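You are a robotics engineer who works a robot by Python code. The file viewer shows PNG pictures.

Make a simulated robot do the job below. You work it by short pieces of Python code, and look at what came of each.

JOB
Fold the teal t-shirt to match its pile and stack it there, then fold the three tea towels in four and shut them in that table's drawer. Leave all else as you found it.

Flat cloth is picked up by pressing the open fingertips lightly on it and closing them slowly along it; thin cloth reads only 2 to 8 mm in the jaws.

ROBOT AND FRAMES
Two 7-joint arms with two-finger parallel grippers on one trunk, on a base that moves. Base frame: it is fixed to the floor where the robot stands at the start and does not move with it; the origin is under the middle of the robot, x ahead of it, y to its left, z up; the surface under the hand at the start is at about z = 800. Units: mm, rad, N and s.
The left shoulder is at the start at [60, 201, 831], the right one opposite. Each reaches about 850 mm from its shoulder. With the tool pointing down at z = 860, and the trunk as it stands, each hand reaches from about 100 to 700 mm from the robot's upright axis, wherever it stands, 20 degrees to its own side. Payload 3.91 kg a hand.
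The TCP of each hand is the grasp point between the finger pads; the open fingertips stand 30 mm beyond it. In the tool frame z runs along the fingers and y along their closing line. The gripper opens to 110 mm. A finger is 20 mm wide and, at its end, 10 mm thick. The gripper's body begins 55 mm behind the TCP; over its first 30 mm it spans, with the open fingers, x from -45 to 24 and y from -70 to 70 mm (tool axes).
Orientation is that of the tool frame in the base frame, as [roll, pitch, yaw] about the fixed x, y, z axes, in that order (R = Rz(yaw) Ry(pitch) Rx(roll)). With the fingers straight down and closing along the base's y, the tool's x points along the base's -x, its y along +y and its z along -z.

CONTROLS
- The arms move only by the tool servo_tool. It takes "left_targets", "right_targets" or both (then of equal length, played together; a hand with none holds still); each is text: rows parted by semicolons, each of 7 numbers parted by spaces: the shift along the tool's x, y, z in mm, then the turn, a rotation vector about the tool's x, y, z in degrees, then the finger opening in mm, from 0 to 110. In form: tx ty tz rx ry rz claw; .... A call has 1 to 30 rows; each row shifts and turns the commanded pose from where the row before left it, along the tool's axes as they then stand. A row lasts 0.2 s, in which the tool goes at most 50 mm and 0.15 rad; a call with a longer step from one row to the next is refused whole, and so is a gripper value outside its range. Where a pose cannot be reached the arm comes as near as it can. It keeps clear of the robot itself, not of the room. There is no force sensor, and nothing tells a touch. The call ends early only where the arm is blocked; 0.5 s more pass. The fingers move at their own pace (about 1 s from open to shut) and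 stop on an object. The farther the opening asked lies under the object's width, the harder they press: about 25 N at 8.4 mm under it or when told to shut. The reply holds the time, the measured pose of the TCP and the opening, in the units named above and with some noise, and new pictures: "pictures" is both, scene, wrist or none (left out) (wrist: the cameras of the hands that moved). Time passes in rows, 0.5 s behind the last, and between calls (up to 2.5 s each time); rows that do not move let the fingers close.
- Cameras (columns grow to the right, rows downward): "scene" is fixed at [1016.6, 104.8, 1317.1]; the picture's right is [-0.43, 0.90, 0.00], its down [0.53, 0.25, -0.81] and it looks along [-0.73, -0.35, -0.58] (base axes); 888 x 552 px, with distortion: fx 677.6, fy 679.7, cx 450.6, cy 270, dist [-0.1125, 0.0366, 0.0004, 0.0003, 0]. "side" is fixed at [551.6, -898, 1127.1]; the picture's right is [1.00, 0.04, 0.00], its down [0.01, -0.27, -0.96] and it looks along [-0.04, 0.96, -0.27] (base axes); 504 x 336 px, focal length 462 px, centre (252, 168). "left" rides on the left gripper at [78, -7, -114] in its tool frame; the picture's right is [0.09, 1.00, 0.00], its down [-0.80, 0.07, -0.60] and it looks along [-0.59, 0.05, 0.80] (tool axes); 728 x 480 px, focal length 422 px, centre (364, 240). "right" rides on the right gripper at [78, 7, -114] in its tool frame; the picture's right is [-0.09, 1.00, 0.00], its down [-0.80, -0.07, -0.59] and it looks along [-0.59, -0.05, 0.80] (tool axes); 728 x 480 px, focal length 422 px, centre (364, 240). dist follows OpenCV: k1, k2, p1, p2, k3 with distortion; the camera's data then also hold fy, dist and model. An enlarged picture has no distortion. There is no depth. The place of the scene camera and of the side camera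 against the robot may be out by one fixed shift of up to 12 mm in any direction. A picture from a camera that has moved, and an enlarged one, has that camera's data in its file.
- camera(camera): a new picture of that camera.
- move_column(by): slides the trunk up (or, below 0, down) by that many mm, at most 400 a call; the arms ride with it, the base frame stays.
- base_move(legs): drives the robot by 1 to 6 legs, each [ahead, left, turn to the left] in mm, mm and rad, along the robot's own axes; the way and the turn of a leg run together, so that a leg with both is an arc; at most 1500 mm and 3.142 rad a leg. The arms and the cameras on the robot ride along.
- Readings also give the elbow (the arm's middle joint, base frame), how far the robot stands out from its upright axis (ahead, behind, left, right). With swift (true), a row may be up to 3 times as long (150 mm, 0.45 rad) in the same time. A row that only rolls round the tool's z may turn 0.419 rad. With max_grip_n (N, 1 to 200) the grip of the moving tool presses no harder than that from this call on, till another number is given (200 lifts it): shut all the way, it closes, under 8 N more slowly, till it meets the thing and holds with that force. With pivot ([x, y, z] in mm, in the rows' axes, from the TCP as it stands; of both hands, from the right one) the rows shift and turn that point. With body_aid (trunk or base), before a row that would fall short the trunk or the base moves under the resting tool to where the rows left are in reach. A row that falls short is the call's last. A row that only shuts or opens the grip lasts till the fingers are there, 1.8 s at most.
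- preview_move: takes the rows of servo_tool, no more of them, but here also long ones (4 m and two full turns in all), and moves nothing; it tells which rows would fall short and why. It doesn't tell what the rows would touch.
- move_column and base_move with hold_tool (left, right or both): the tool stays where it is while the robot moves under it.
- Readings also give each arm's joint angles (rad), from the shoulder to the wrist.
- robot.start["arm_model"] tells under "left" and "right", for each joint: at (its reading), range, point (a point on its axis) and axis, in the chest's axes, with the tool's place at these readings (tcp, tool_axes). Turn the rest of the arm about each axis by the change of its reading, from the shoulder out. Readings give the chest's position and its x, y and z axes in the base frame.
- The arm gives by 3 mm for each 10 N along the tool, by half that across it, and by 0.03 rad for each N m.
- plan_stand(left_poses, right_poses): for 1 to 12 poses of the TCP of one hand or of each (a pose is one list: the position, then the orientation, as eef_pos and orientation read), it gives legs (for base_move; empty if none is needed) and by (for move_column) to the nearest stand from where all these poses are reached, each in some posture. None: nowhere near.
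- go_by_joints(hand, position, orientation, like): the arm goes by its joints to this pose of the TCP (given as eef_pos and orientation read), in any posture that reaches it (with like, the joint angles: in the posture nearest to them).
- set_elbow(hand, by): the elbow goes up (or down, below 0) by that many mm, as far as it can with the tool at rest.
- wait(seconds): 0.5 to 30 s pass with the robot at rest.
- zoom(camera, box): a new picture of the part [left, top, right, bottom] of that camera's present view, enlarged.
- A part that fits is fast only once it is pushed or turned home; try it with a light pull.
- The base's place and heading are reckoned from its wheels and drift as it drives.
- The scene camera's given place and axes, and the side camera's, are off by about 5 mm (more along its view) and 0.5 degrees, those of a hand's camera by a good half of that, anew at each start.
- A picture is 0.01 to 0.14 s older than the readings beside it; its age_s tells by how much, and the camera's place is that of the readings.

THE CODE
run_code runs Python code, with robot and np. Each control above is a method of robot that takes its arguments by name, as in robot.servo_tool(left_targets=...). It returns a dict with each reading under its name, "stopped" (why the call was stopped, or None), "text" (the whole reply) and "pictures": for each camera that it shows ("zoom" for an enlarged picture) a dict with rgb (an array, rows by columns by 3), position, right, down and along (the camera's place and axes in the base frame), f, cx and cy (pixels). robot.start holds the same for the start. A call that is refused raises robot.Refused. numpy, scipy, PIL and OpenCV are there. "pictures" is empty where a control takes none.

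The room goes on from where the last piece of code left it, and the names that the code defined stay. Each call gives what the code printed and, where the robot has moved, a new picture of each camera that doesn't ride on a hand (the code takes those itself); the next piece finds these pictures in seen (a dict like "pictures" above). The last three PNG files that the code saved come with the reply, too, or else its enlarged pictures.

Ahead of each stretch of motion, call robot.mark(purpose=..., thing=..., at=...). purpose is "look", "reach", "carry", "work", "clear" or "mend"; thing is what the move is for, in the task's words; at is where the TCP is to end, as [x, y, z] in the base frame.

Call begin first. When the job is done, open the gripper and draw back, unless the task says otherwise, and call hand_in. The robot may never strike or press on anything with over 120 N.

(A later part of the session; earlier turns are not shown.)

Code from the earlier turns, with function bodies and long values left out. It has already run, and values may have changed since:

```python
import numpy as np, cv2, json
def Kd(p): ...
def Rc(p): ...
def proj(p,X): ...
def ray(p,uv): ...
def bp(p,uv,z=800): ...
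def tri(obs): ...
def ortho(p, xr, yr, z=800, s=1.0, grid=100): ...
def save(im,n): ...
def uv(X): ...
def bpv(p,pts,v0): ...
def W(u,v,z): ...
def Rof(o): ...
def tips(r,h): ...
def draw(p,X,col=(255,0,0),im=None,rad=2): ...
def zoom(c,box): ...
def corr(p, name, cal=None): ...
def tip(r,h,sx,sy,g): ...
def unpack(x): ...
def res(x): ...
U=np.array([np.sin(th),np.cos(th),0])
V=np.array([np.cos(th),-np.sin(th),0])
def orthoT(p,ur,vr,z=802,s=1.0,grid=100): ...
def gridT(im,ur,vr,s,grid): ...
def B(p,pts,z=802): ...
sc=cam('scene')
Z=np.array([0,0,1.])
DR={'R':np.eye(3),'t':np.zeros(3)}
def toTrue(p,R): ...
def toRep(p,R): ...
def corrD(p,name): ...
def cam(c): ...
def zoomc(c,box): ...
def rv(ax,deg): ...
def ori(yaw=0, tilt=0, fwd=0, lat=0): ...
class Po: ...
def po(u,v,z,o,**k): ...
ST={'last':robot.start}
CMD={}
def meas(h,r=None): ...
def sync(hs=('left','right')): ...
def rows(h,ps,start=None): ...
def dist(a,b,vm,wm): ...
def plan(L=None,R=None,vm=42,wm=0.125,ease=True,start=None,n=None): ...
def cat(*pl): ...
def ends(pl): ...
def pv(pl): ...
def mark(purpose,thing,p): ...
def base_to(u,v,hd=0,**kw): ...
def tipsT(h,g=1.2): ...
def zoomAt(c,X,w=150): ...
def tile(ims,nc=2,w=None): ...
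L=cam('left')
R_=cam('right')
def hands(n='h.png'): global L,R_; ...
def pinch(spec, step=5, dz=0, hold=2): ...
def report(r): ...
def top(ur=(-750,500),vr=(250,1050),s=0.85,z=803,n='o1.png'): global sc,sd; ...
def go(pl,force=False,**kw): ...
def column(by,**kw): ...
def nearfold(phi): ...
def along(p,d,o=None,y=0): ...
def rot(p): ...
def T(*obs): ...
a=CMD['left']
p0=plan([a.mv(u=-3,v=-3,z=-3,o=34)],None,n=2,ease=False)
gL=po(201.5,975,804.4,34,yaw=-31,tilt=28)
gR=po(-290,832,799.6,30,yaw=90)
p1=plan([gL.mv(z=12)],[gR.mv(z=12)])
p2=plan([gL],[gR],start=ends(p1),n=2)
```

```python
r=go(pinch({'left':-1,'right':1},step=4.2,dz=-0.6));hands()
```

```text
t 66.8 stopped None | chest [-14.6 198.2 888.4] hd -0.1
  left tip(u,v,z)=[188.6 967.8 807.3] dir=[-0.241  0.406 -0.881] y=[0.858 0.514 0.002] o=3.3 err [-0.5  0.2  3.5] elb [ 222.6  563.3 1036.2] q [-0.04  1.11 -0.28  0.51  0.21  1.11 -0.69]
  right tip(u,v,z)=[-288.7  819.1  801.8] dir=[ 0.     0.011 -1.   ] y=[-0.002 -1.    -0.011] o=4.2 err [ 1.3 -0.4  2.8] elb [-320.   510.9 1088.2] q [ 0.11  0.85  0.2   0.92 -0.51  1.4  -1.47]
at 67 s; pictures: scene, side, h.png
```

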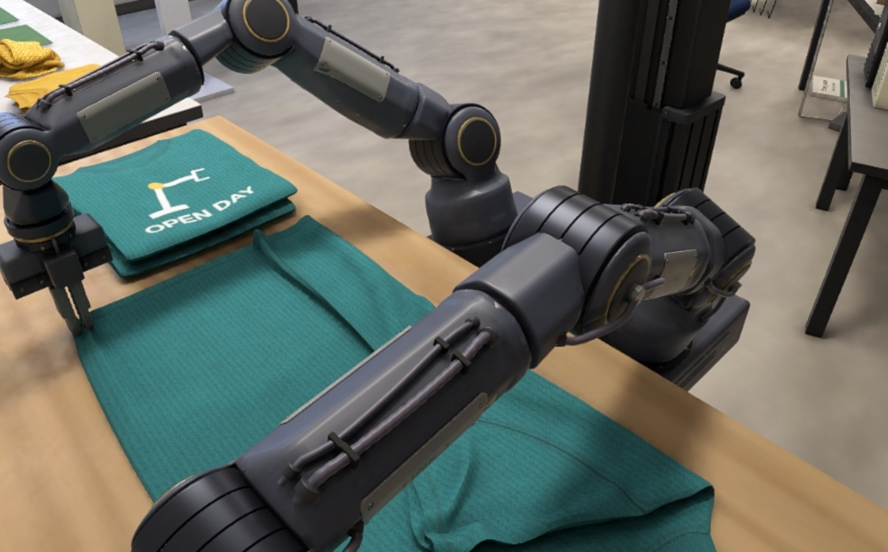

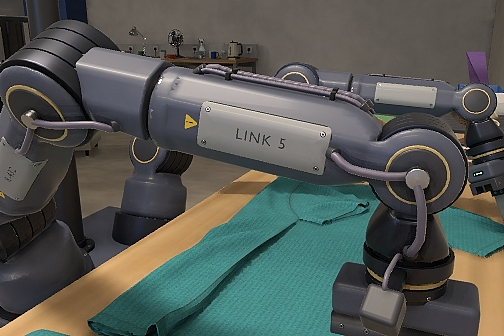

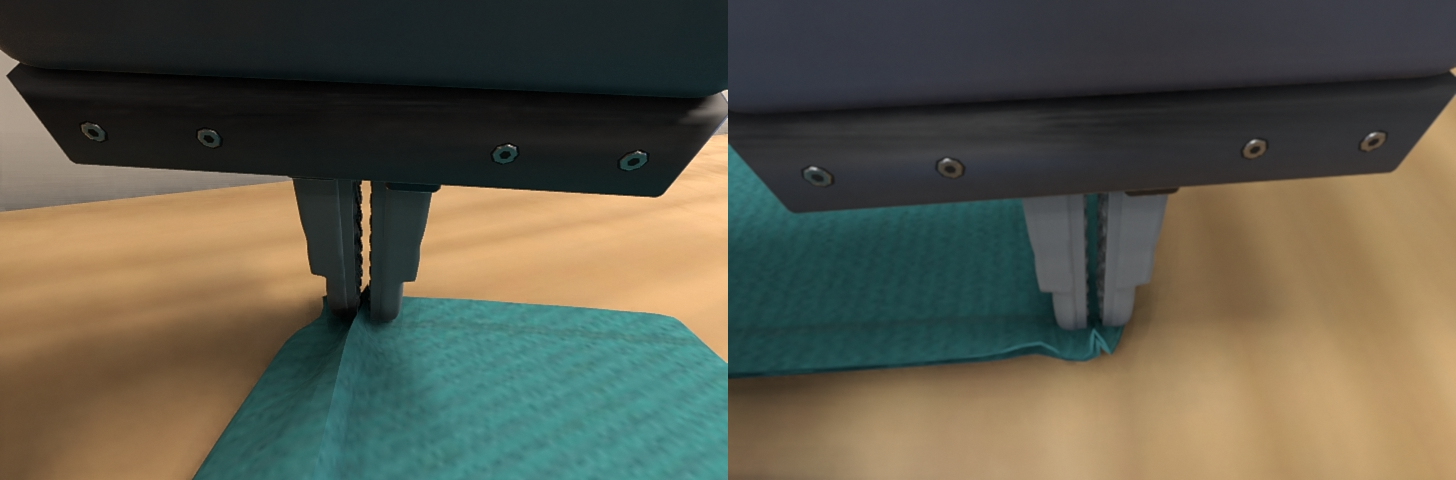

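```python
mark('work','teal t-shirt',po(-290,656,820,0))
Lw=[po(189,958,835,0,yaw=-28,tilt=30),po(191,880,935,0,yaw=-16,tilt=36),po(194,775,1000,0,yaw=-4,tilt=42)]
Rw=[po(-290,815,815,0,yaw=90,fwd=3),po(-290,795,858,0,yaw=90,fwd=12),po(-290,752,883,0,yaw=90,fwd=22)]
r=go(plan(Lw,Rw,vm=28));hands()
```

```text
t 69.7 stopped None | chest [-14.6 198.3 889.8] hd -0.1
  left tip(u,v,z)=[194.5 775.3 999.6] dir=[-0.053  0.663 -0.747] y=[0.997 0.079 0.   ] o=3.3 err [ 0.5  0.3 -0.4] elb [ 249.6  313.6 1216.1] q [-0.8   0.23 -0.71  1.57 -0.26  0.71  0.08]
  right tip(u,v,z)=[-288.9  749.2  881.7] dir=[-0.     0.374 -0.927] y=[-0.005 -0.927 -0.374] o=3.5 err [ 1.1 -2.8 -1.3] elb [-342.9  367.  1188.7] q [ 0.16  0.33  0.23  1.57 -0.52  0.92 -1.35]
at 70 s; pictures: scene, side, h.png
```

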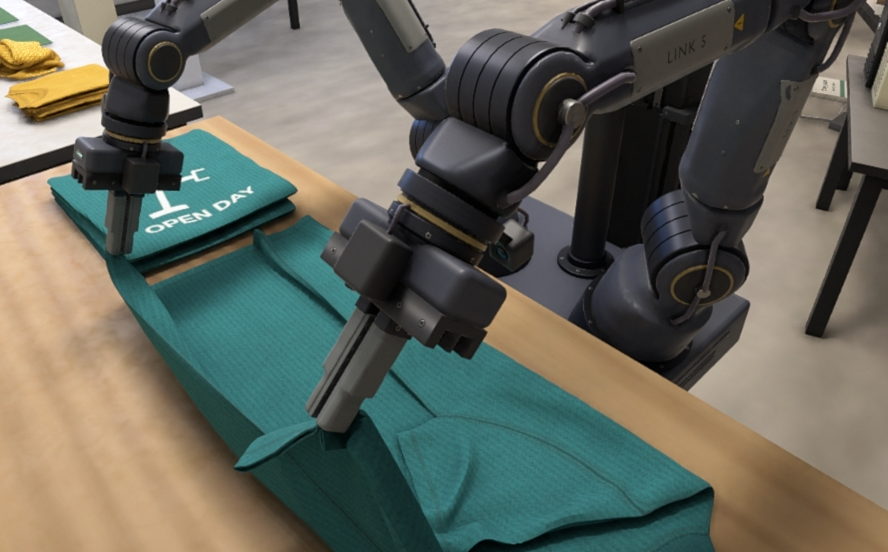

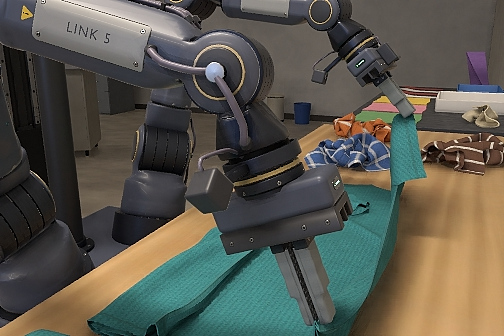

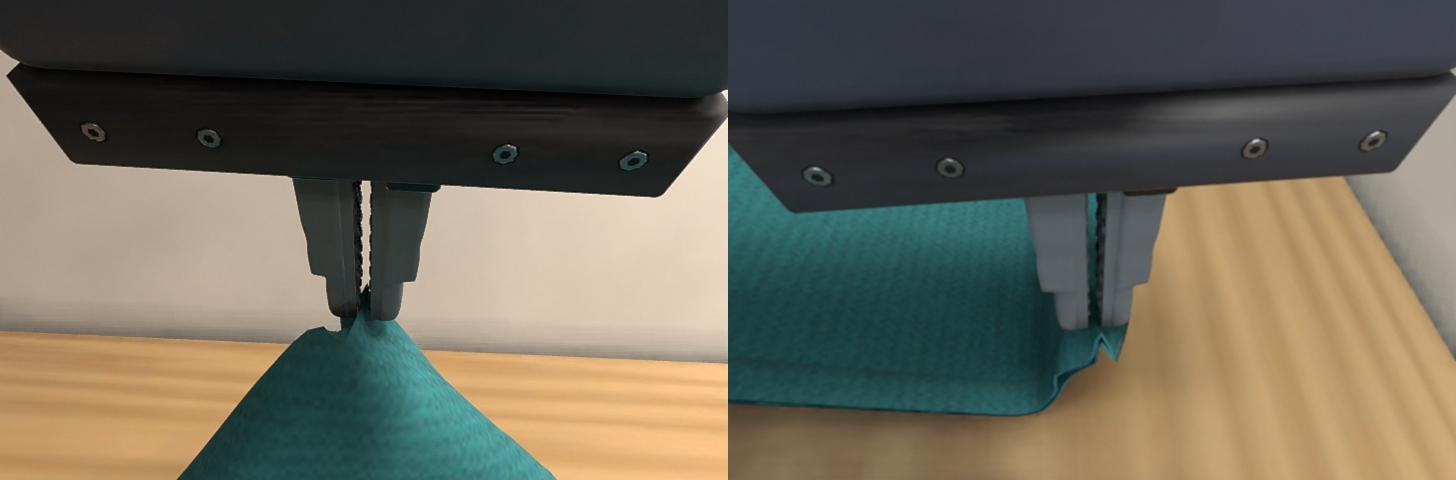

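```python
Lw=[po(196,715,998,0,yaw=4,tilt=46),po(199,655,955,0,yaw=12,tilt=50)]
Rw=[po(-291,725,882,0,yaw=90,fwd=28),po(-291,700,869,0,yaw=90,fwd=33)]
r=go(plan(Lw,Rw,vm=28))
r=base_to(-370,160,0,hold_tool='both')
print([l for l in r['text'].split('\n') if l.split(':')[0] not in robot.start])
def chk(n='z1.png'):
    ims=[]
    for h in('left','right'):
        f=zoomAt('scene',tipsT(h));ims.append(draw(f,tipsT(h)))
    for h in('left','right'):
        f=zoomAt('side',tipsT(h),90);ims.append(draw(f,tipsT(h)))
    save(np.vstack([tile(ims[:2]),np.pad(tile(ims[2:]),((0,0),(0,1776-1008),(0,0)))]),n)
chk();top();hands()
```

```text
t 71.9 stopped None | chest [-14.4 197.8 889.9] hd -0.1
  left tip(u,v,z)=[200.6 653.9 953.9] dir=[ 0.154  0.753 -0.64 ] y=[ 0.98 -0.2   0.  ] o=3.2 err [ 1.6 -1.1 -1.1] elb [ 341.6  235.4 1188. ] q [-1.11 -0.15 -0.63  2.16 -1.28  0.84  1.29]
  right tip(u,v,z)=[-291.8  698.5  868.7] dir=[-0.     0.538 -0.843] y=[ 0.    -0.843 -0.538] o=3.5 err [-0.8 -1.5 -0.3] elb [-341.5  296.4 1203. ] q [ 0.21  0.12  0.19  1.94 -0.59  0.56 -1.28]
leg [-3.70890e+01 -3.55633e+02  4.00000e-03]
t 80.0 stopped None | chest [-367.8  161.7  889.7] hd 0.1
  left tip(u,v,z)=[201.3 658.1 952.8] dir=[ 0.15   0.751 -0.643] y=[ 0.98  -0.198 -0.002] o=3.3 err [0. 0. 0.] elb [ 119.8  178.4 1061.8] q [-1.35 -0.7  -1.35  1.51 -1.1   0.85  0.08]
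  right tip(u,v,z)=[-289.5  699.   868.9] dir=[-0.002  0.548 -0.837] y=[-0.003 -0.837 -0.548] o=3.5 err [0. 0. 0.] elb [-543.6  419.3 1161.2] q [-0.54  0.74  0.31  1.48 -1.06  1.01 -0.29]
[]
at 80 s; pictures: scene, side, z1.png, o1.png, h.png
```

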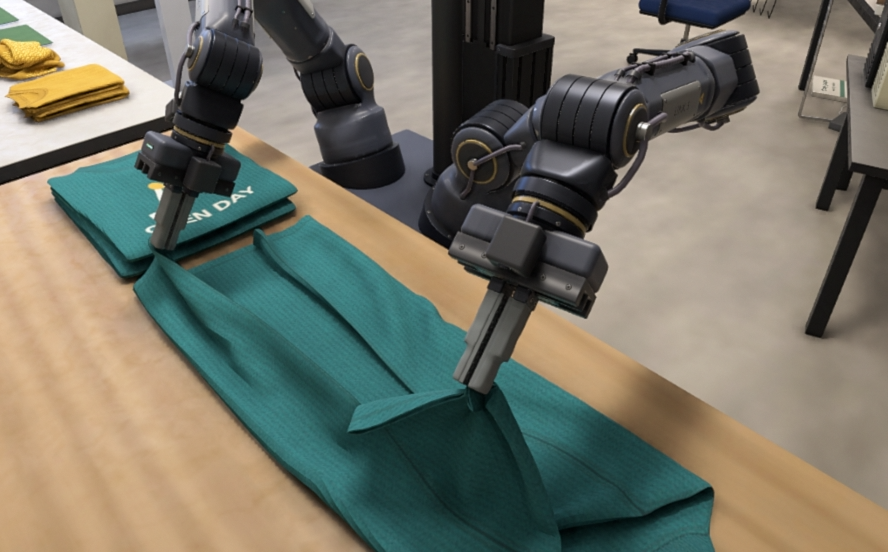

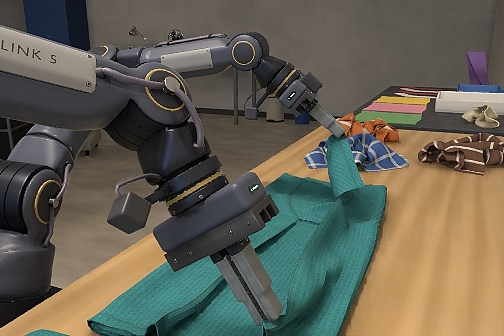

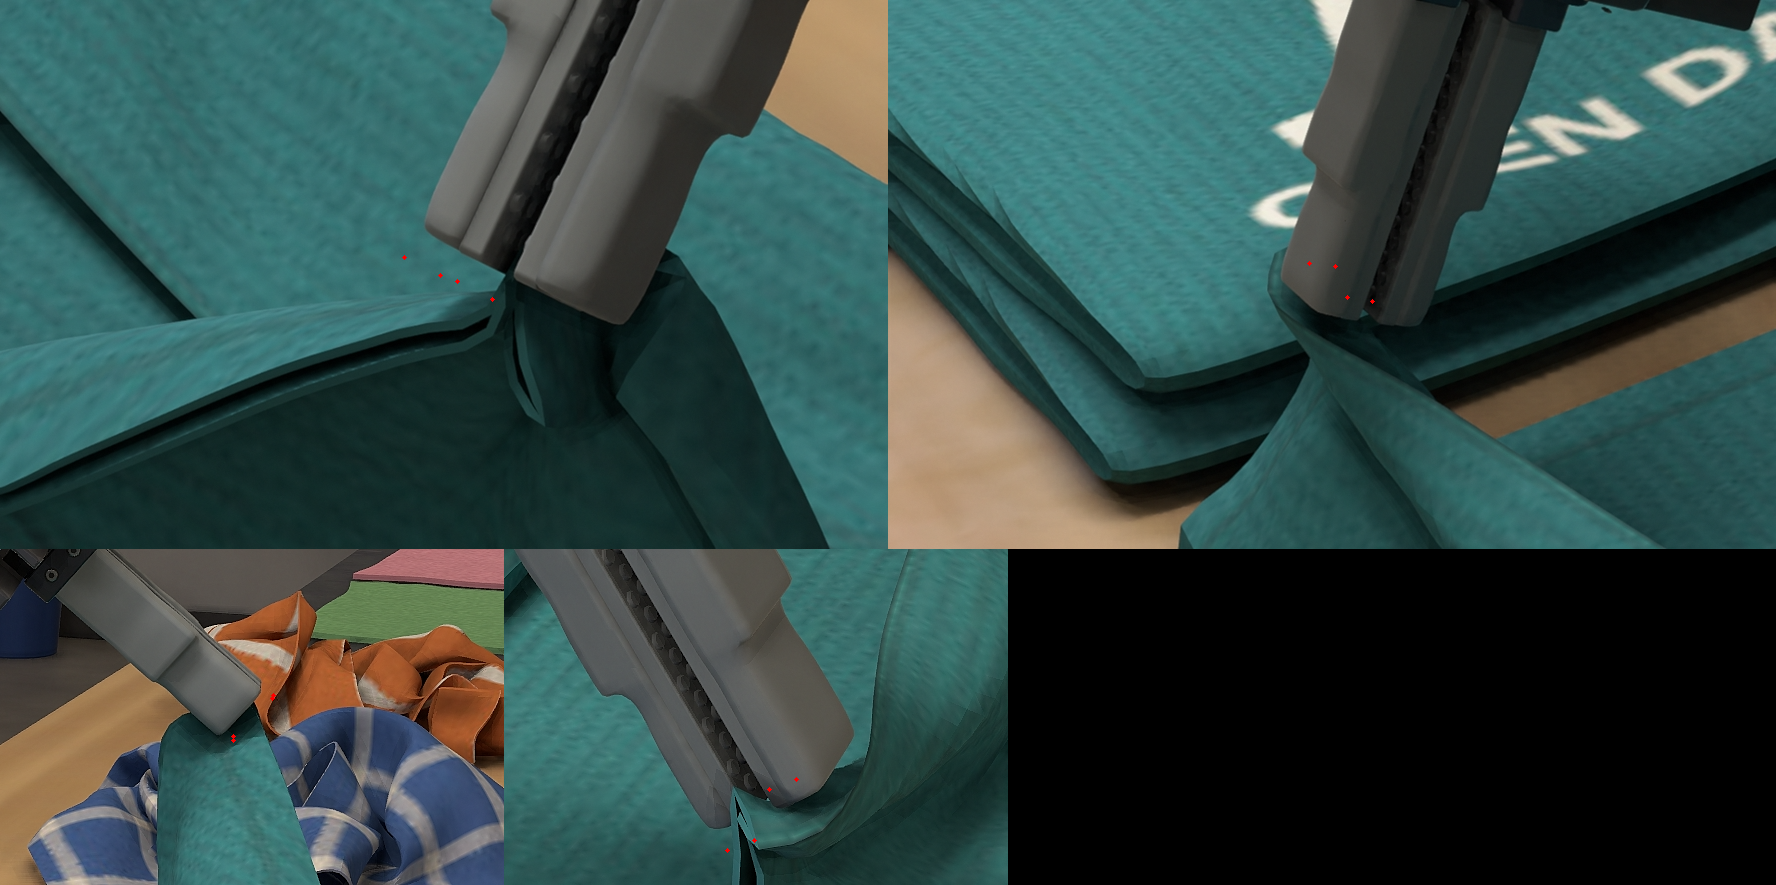

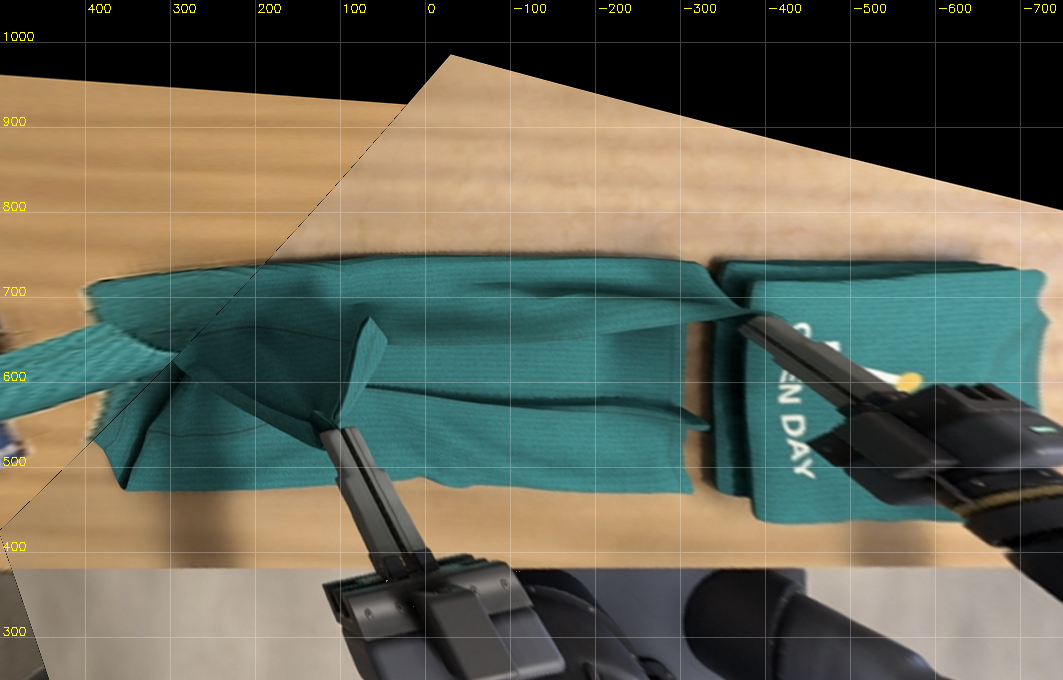

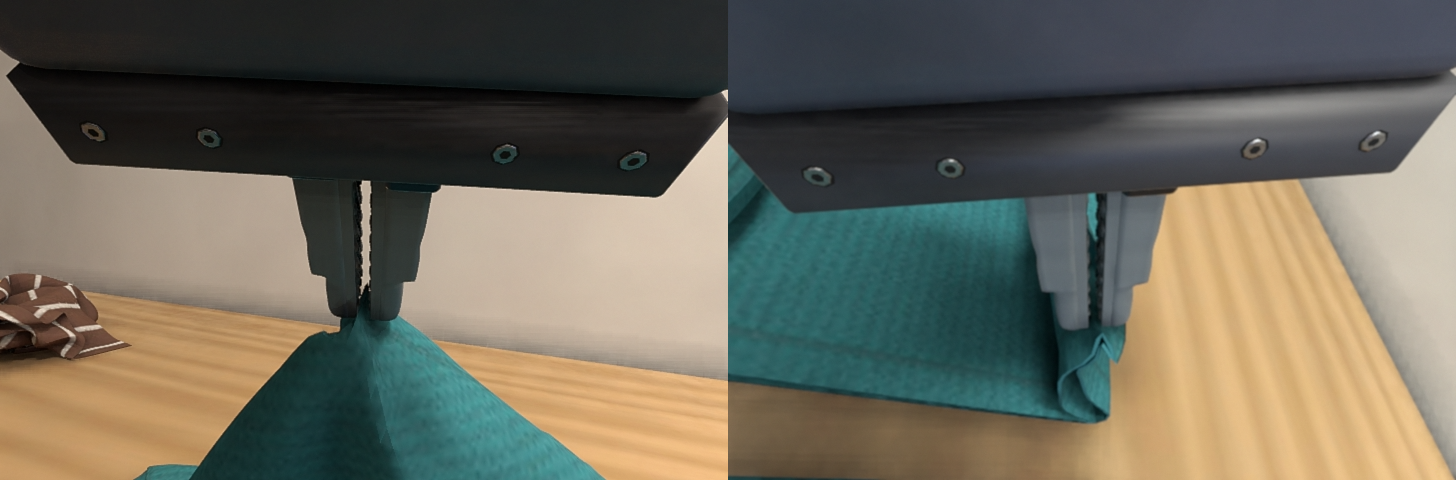

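```python
def add_drift(du,dv,dyaw,about=None):
    c=DR['R']@np.array(ST['last']['chest position'])+DR['t'] if about is None else about
    c=np.array([c[0],c[1],0]);Rz=rv(Z,np.degrees(dyaw)) if dyaw else np.eye(3)
    DR['R']=Rz@DR['R'];DR['t']=Rz@(DR['t']-c)+c+du*U+dv*V
    for h in CMD: CMD[h]=Po(Rz@(CMD[h].tip-c)+c+du*U+dv*V,Rz@CMD[h].R,CMD[h].o)
add_drift(-1,-2,0.007)
print(meas('left'),meas('right'))
c2=zoomc('side',[310,160,420,235]);save(cv2.resize(c2['rgb'],None,fx=2,fy=2,interpolation=cv2.INTER_CUBIC),'z2.png')
```

```text
tip(u,v,z)=[203.8 652.1 952.8] dir=[ 0.156  0.75  -0.643] y=[ 0.979 -0.205 -0.002] o=3.3 tip(u,v,z)=[-286.8  696.5  868.9] dir=[ 0.002  0.548 -0.837] y=[-0.009 -0.837 -0.548] o=3.5
at 80 s; pictures: z2.png
```

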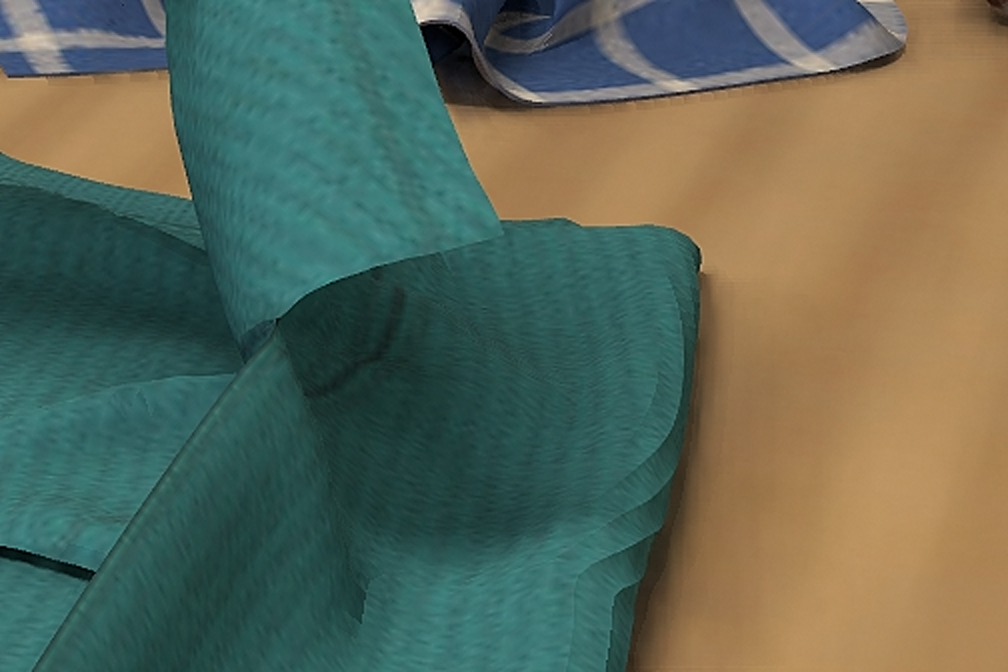

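```python
Lw=[po(206,600,905,0,yaw=19,tilt=53),po(208,545,838,0,yaw=26,tilt=54)]
Rw=[po(-289,678,850,0,yaw=90,fwd=36),po(-289,657,821,0,yaw=90,fwd=38)]
r=go(plan(Lw,Rw,vm=26));top();hands()
```

```text
t 82.8 stopped None | chest [-369.   159.3  889.6] hd 0.1
  left tip(u,v,z)=[206.9 544.9 840.2] dir=[ 0.358  0.725 -0.589] y=[ 0.897 -0.442  0.002] o=3.3 err [-1.1 -0.1  2.2] elb [  56.6  105.3 1111.3] q [-0.86 -0.56 -1.46  2.04 -1.7   0.28  0.86]
  right tip(u,v,z)=[-290.9  657.1  819.6] dir=[ 0.005  0.614 -0.79 ] y=[ 0.003 -0.79  -0.614] o=3.5 err [-1.9  0.1 -1.4] elb [-531.9  405.  1171.8] q [-0.63  0.73  0.22  1.74 -1.27  0.87  0.06]
at 83 s; pictures: scene, side, o1.png, h.png
```

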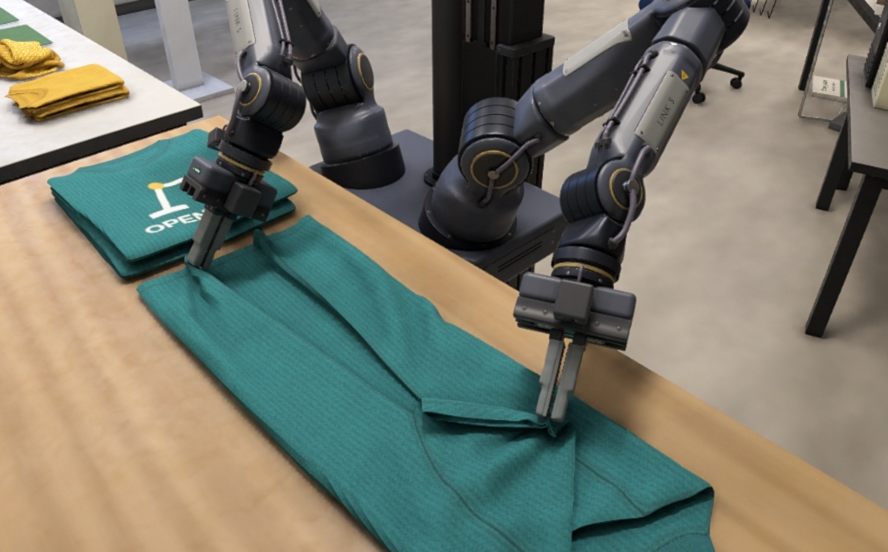

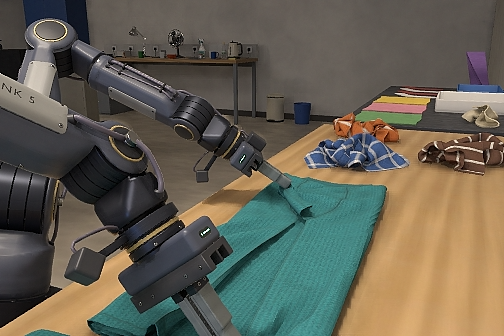

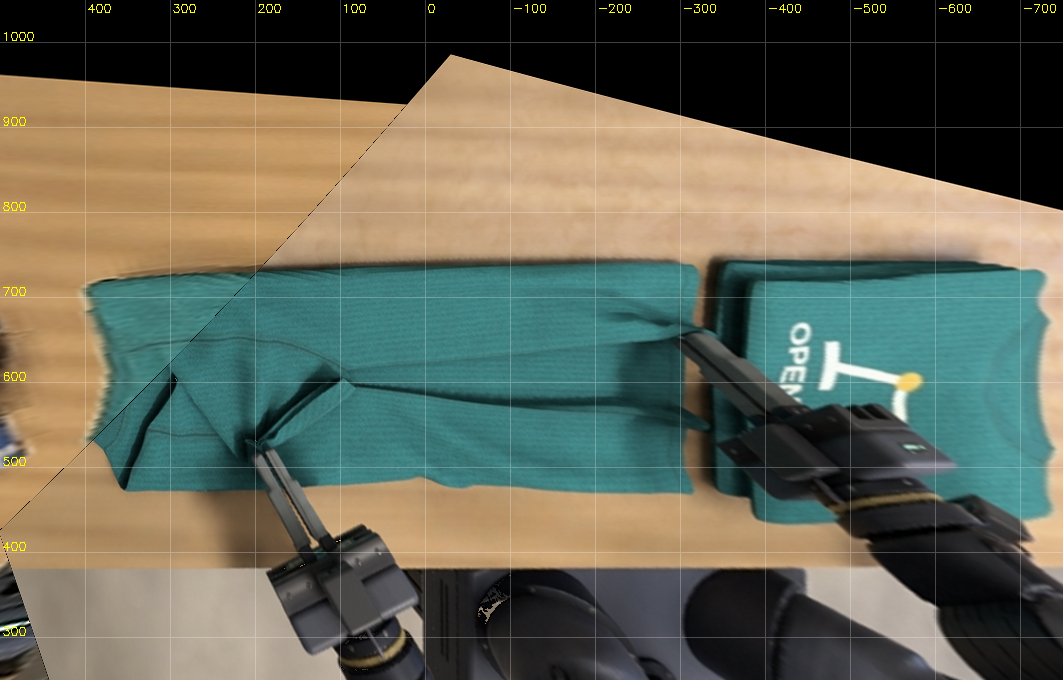

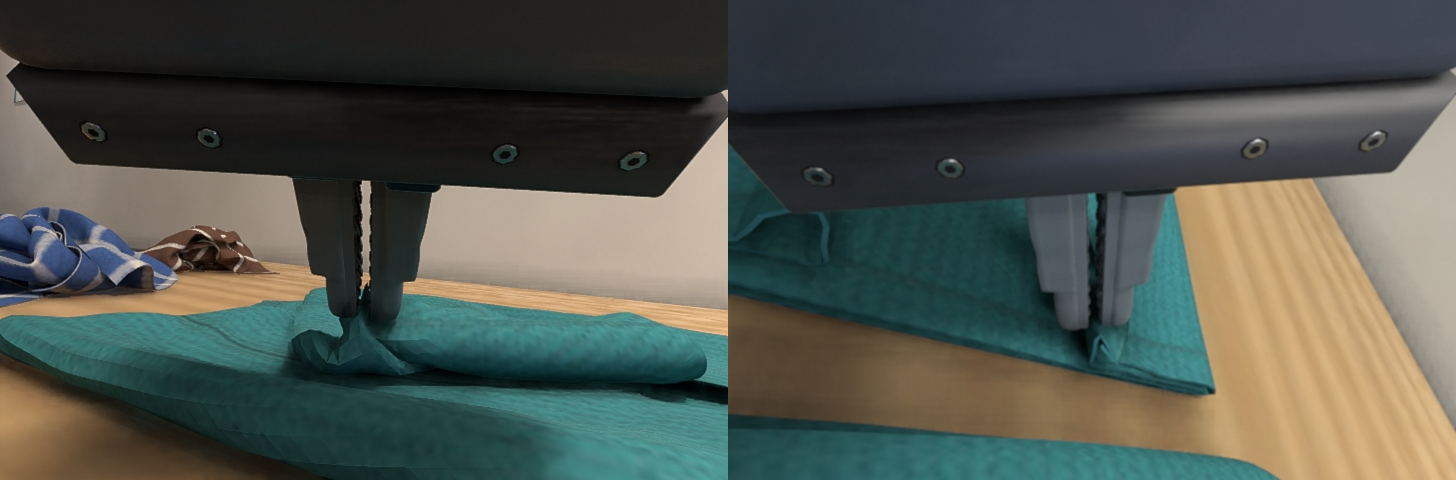

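```python
a=CMD['left'].mv(u=-2,v=-22,z=-1);b_=CMD['right'].mv(v=-2)
p1=plan([a],[b_],n=3)
r=go(p1)
p2=plan([along(a,-3,28)],[along(b_,0,26,y=-10)],n=2,ease=False)
p3=plan([along(a,-35,30).mv(z=8),po(60,560,935,34,yaw=50,tilt=20)],[along(b_,-35,30,y=-10),po(-300,560,890,34,yaw=90,fwd=25)],start=ends(p2),vm=38)
mark('clear','teal t-shirt',ends(p3)['left'])
r=go(cat(p2,p3));top();hands()
```

```text
t 83.9 stopped None | chest [-369.   159.2  889.6] hd 0.1
  left tip(u,v,z)=[204.7 522.3 838.1] dir=[ 0.359  0.725 -0.588] y=[ 0.897 -0.442  0.002] o=3.3 err [-1.3 -0.7  1.1] elb [  45.4   88.6 1112.1] q [-0.74 -0.58 -1.39  2.08 -1.65  0.24  0.78]
  right tip(u,v,z)=[-290.   657.7  819.3] dir=[ 0.004  0.616 -0.788] y=[ 0.003 -0.788 -0.616] o=3.5 err [-1.   2.7 -1.7] elb [-531.9  405.  1171.8] q [-0.64  0.73  0.22  1.74 -1.27  0.87  0.06]
t 86.7 stopped None | chest [-369.4  159.5  889.6] hd 0.1
  left tip(u,v,z)=[ 59.  559.4 938. ] dir=[ 0.264  0.218 -0.94 ] y=[ 0.642 -0.767  0.002] o=34.2 err [-1.  -0.6  3. ] elb [ -42.5  206.1 1201.8] q [-0.59 -0.06 -0.75  1.7  -0.65  1.18  0.82]
  right tip(u,v,z)=[-302.   561.6  889.8] dir=[ 0.003  0.425 -0.905] y=[-0.    -0.905 -0.425] o=33.8 err [-2.   1.6 -0.2] elb [-579.   356.9 1197.3] q [-0.63  0.51  0.4   1.74 -0.85  1.13 -0.2 ]
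at 87 s; pictures: scene, side, o1.png, h.png
```

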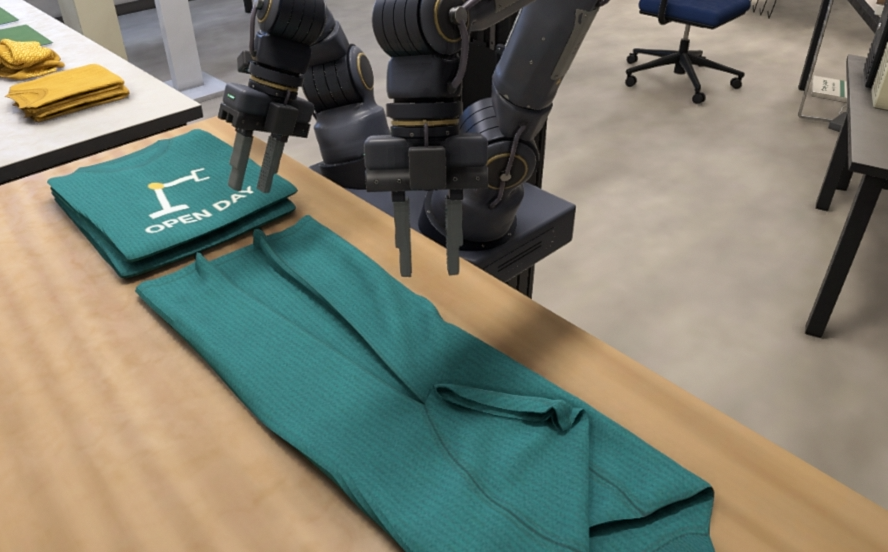

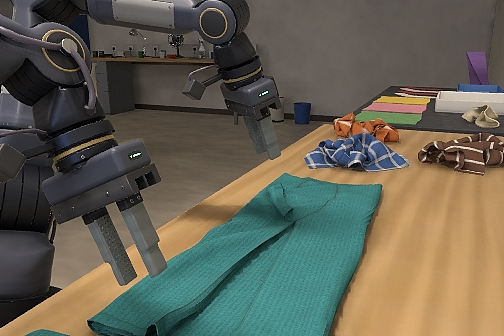

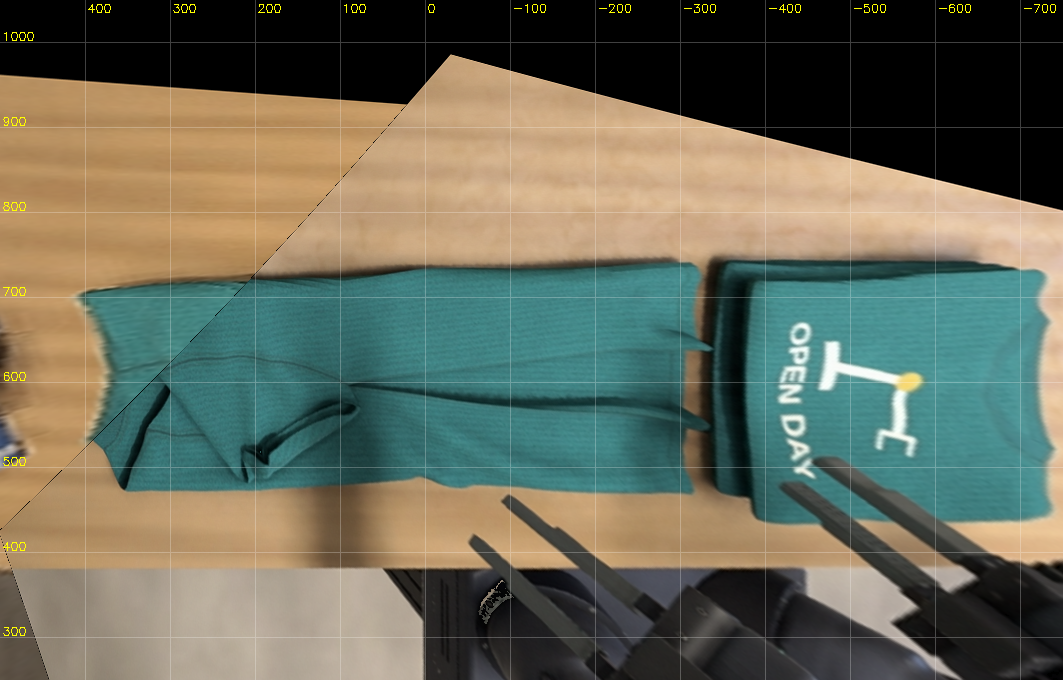

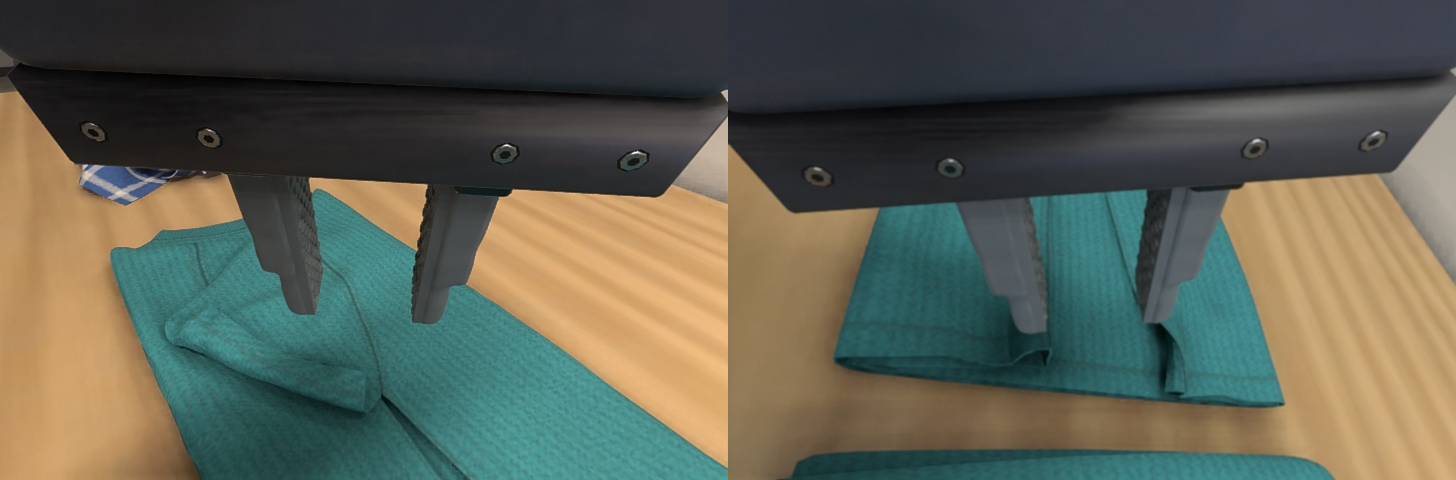

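```python
c1=zoomc('scene',[400,350,740,552]);c2=zoomc('side',[250,160,400,260]);c3=zoomc('scene',[120,190,340,326])
save(c1['rgb'],'z1.png');save(cv2.resize(c2['rgb'],None,fx=2,fy=2,interpolation=cv2.INTER_CUBIC),'z2.png');save(c3['rgb'],'z3.png')
print(T((R_,rot((836-728,358))),(sc,(308,215))),T((R_,rot((1284-728,404))),(sc,(137,290))))
print('pile',B(R_,[rot((797-728,462)),rot((1325-728,468))],828))
```

```text
(array([-300.8,  474.7,  811. ]), np.float64(5.0)) (array([-306.8,  740.7,  807.1]), np.float64(2.0))
pile [[-343.7  471.4  828. ]
 [-349.4  732.3  828. ]]
at 87 s; pictures: z1.png, z2.png, z3.png
```

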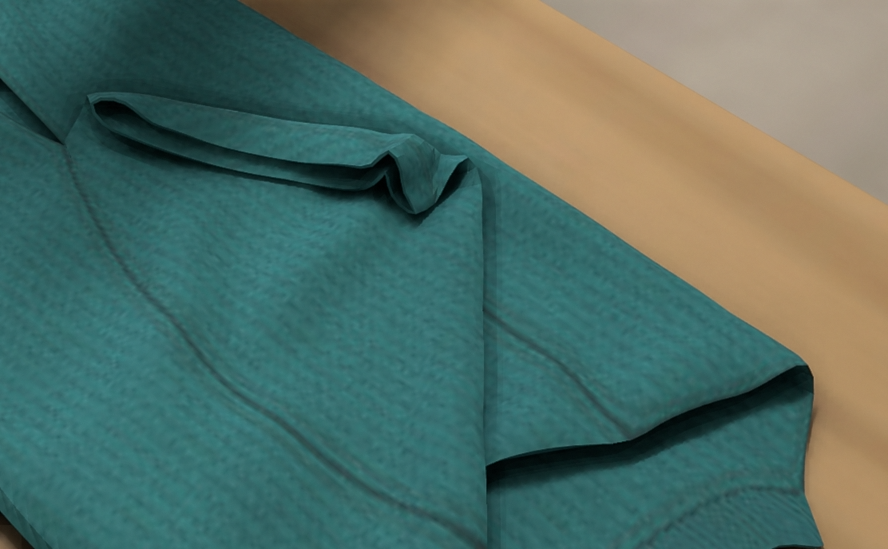

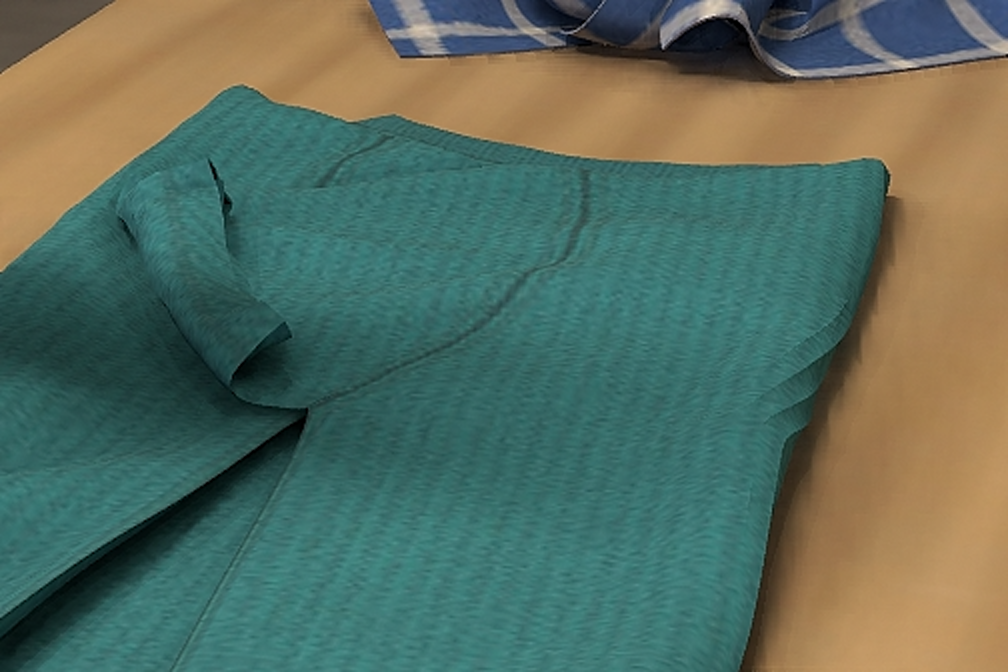

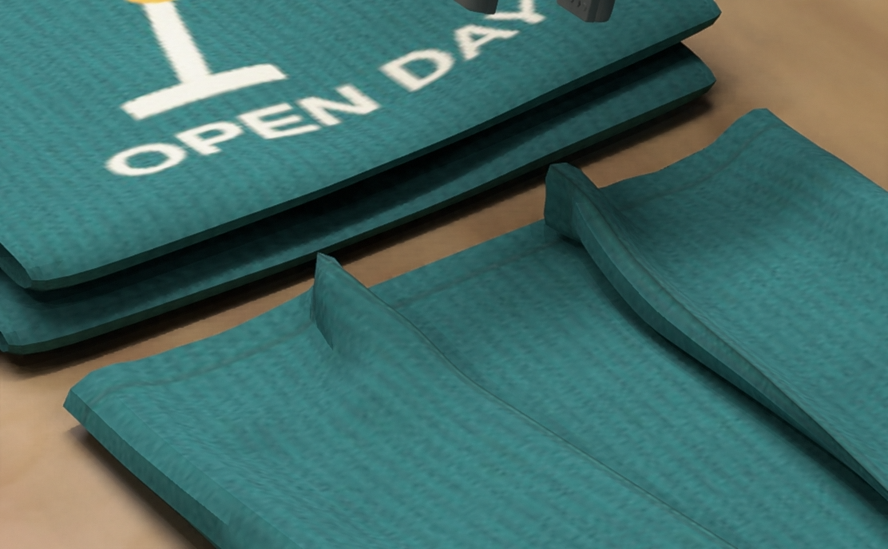

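```python
gL=po(-278,720,804.6,40,yaw=0,tilt=20);gR=po(-269,500,804.6,40,yaw=0,tilt=20)
mark('reach','teal t-shirt',gL)
p1=plan([po(-140,680,915,38,yaw=20,tilt=20),gL.mv(z=45),gL.mv(z=18)],[po(-285,515,880,38,yaw=40,fwd=22),gR.mv(z=45),gR.mv(z=18)])
p2=plan([gL],[gR],start=ends(p1),n=3)
r=go(cat(p1,p2));hands()
c3=zoomc('scene',[120,190,340,326]);save(c3['rgb'],'z3.png')
```

```text
t 91.5 stopped None | chest [-369.2  159.4  887.6] hd 0.1
  left tip(u,v,z)=[-278.2  719.7  808. ] dir=[ 0.     0.339 -0.941] y=[ 1.    -0.002 -0.001] o=39.3 err [-0.2 -0.3  3.4] elb [-186.4  388.9 1184.2] q [-0.63  0.65 -0.4   1.58 -0.28  0.74  0.46]
  right tip(u,v,z)=[-271.5  500.1  808. ] dir=[-0.001  0.343 -0.939] y=[ 1.     0.001 -0.001] o=39.9 err [-2.5  0.1  3.4] elb [-517.5  341.8 1201.3] q [-0.91  0.62  0.14  1.87 -0.73  0.92  1.51]
at 92 s; pictures: scene, side, h.png, z3.png
```

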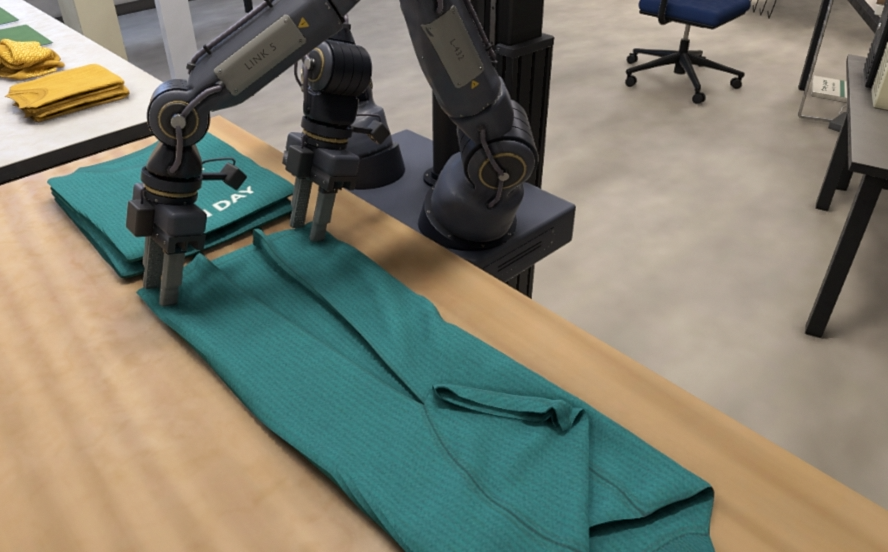

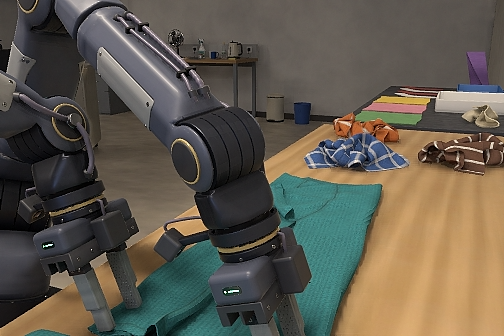

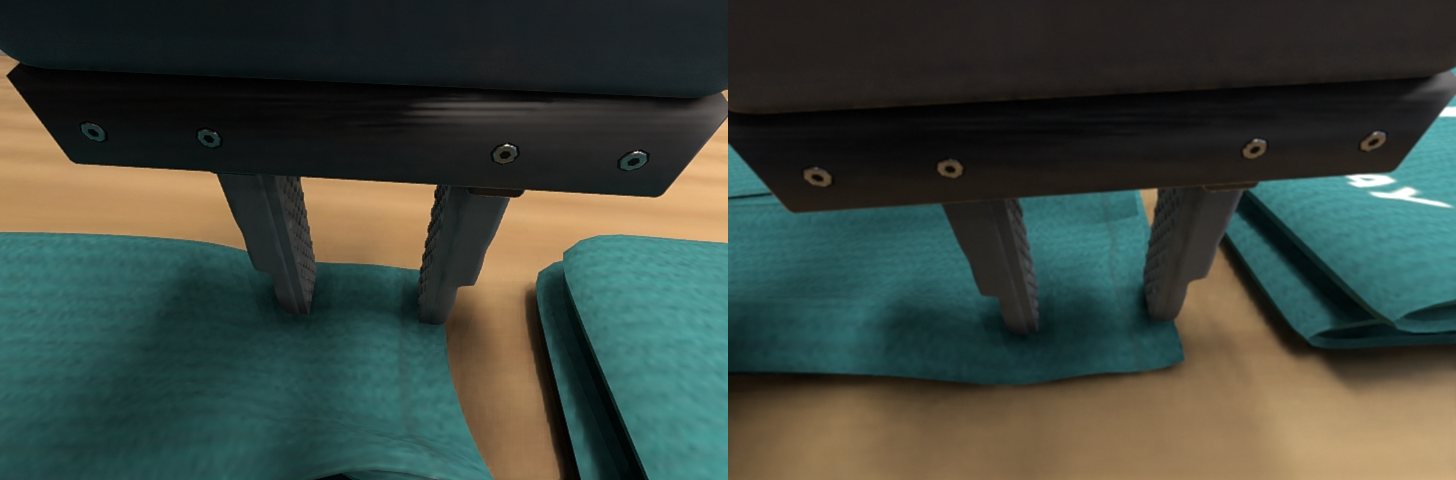

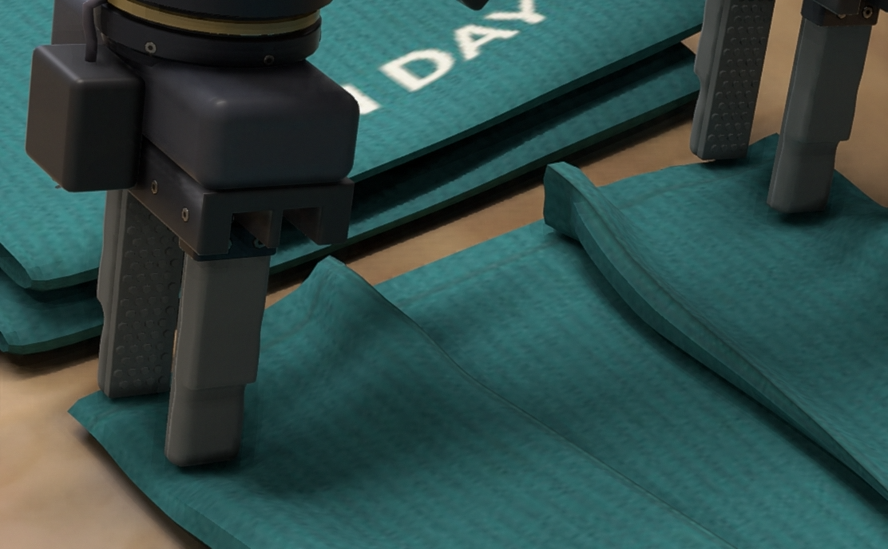

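```python
r=go(pinch({'left':1,'right':1},step=5,dz=0));hands()
```

```text
t 94.4 stopped None | chest [-369.1  159.5  887.6] hd 0.1
  left tip(u,v,z)=[-262.8  720.1  807.7] dir=[-0.005  0.34  -0.94 ] y=[ 1.     0.003 -0.004] o=2.5 err [-2.3  0.1  3.1] elb [-179.5  384.8 1183.1] q [-0.59  0.62 -0.4   1.6  -0.28  0.72  0.42]
  right tip(u,v,z)=[-253.7  501.7  807.5] dir=[ 0.005  0.34  -0.94 ] y=[1.    0.001 0.005] o=2.5 err [-2.2  1.7  2.9] elb [-509.5  347.4 1198.5] q [-0.93  0.66  0.15  1.82 -0.72  0.94  1.52]
at 94 s; pictures: scene, side, h.png
```

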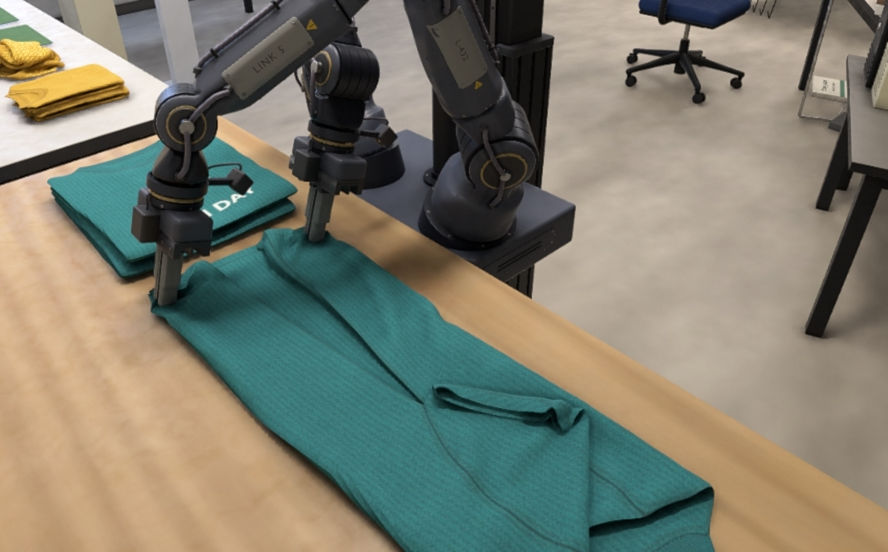

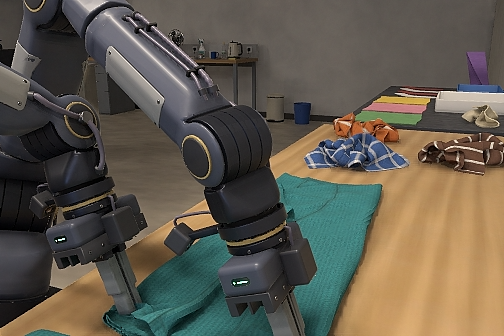

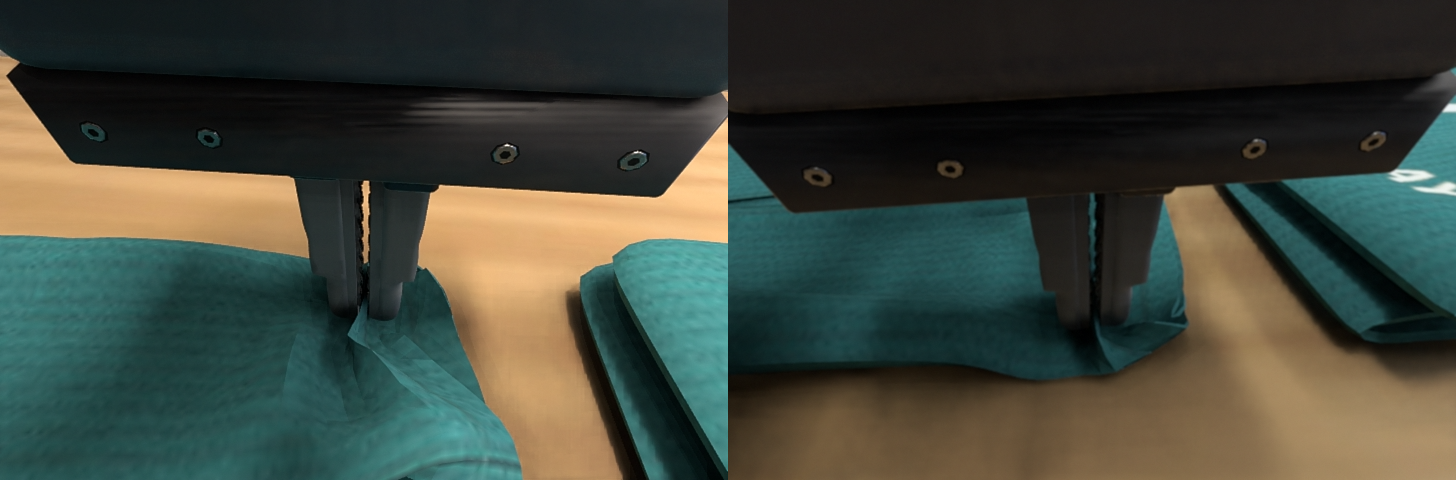

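```python
a,b_=CMD['left'],CMD['right']
mark('carry','teal t-shirt',po(-615,718,842,0,tilt=25))
r=go(plan([a.mv(u=-3,z=30),a.mv(u=-25,z=85)],[b_.mv(u=-3,z=30),b_.mv(u=-28,z=85)],vm=25));hands()
c3=zoomc('scene',[110,130,390,340]);save(c3['rgb'],'z3.png')
```

```text
t 96.5 stopped None | chest [-369.1  159.9  887.5] hd 0.1
  left tip(u,v,z)=[-286.2  719.5  888.8] dir=[-0.    0.34 -0.94] y=[1.    0.003 0.001] o=2.2 err [-0.7 -0.5 -0.8] elb [-173.6  364.  1195.1] q [-0.68  0.56 -0.38  1.43 -0.28  0.98  0.44]
  right tip(u,v,z)=[-279.   503.1  888.2] dir=[ 0.003  0.336 -0.942] y=[1.    0.004 0.004] o=2.3 err [ 0.5  3.1 -1.4] elb [-556.7  321.6 1211.6] q [-0.9   0.49  0.19  1.75 -0.62  1.14  1.35]
at 97 s; pictures: scene, side, h.png, z3.png
```

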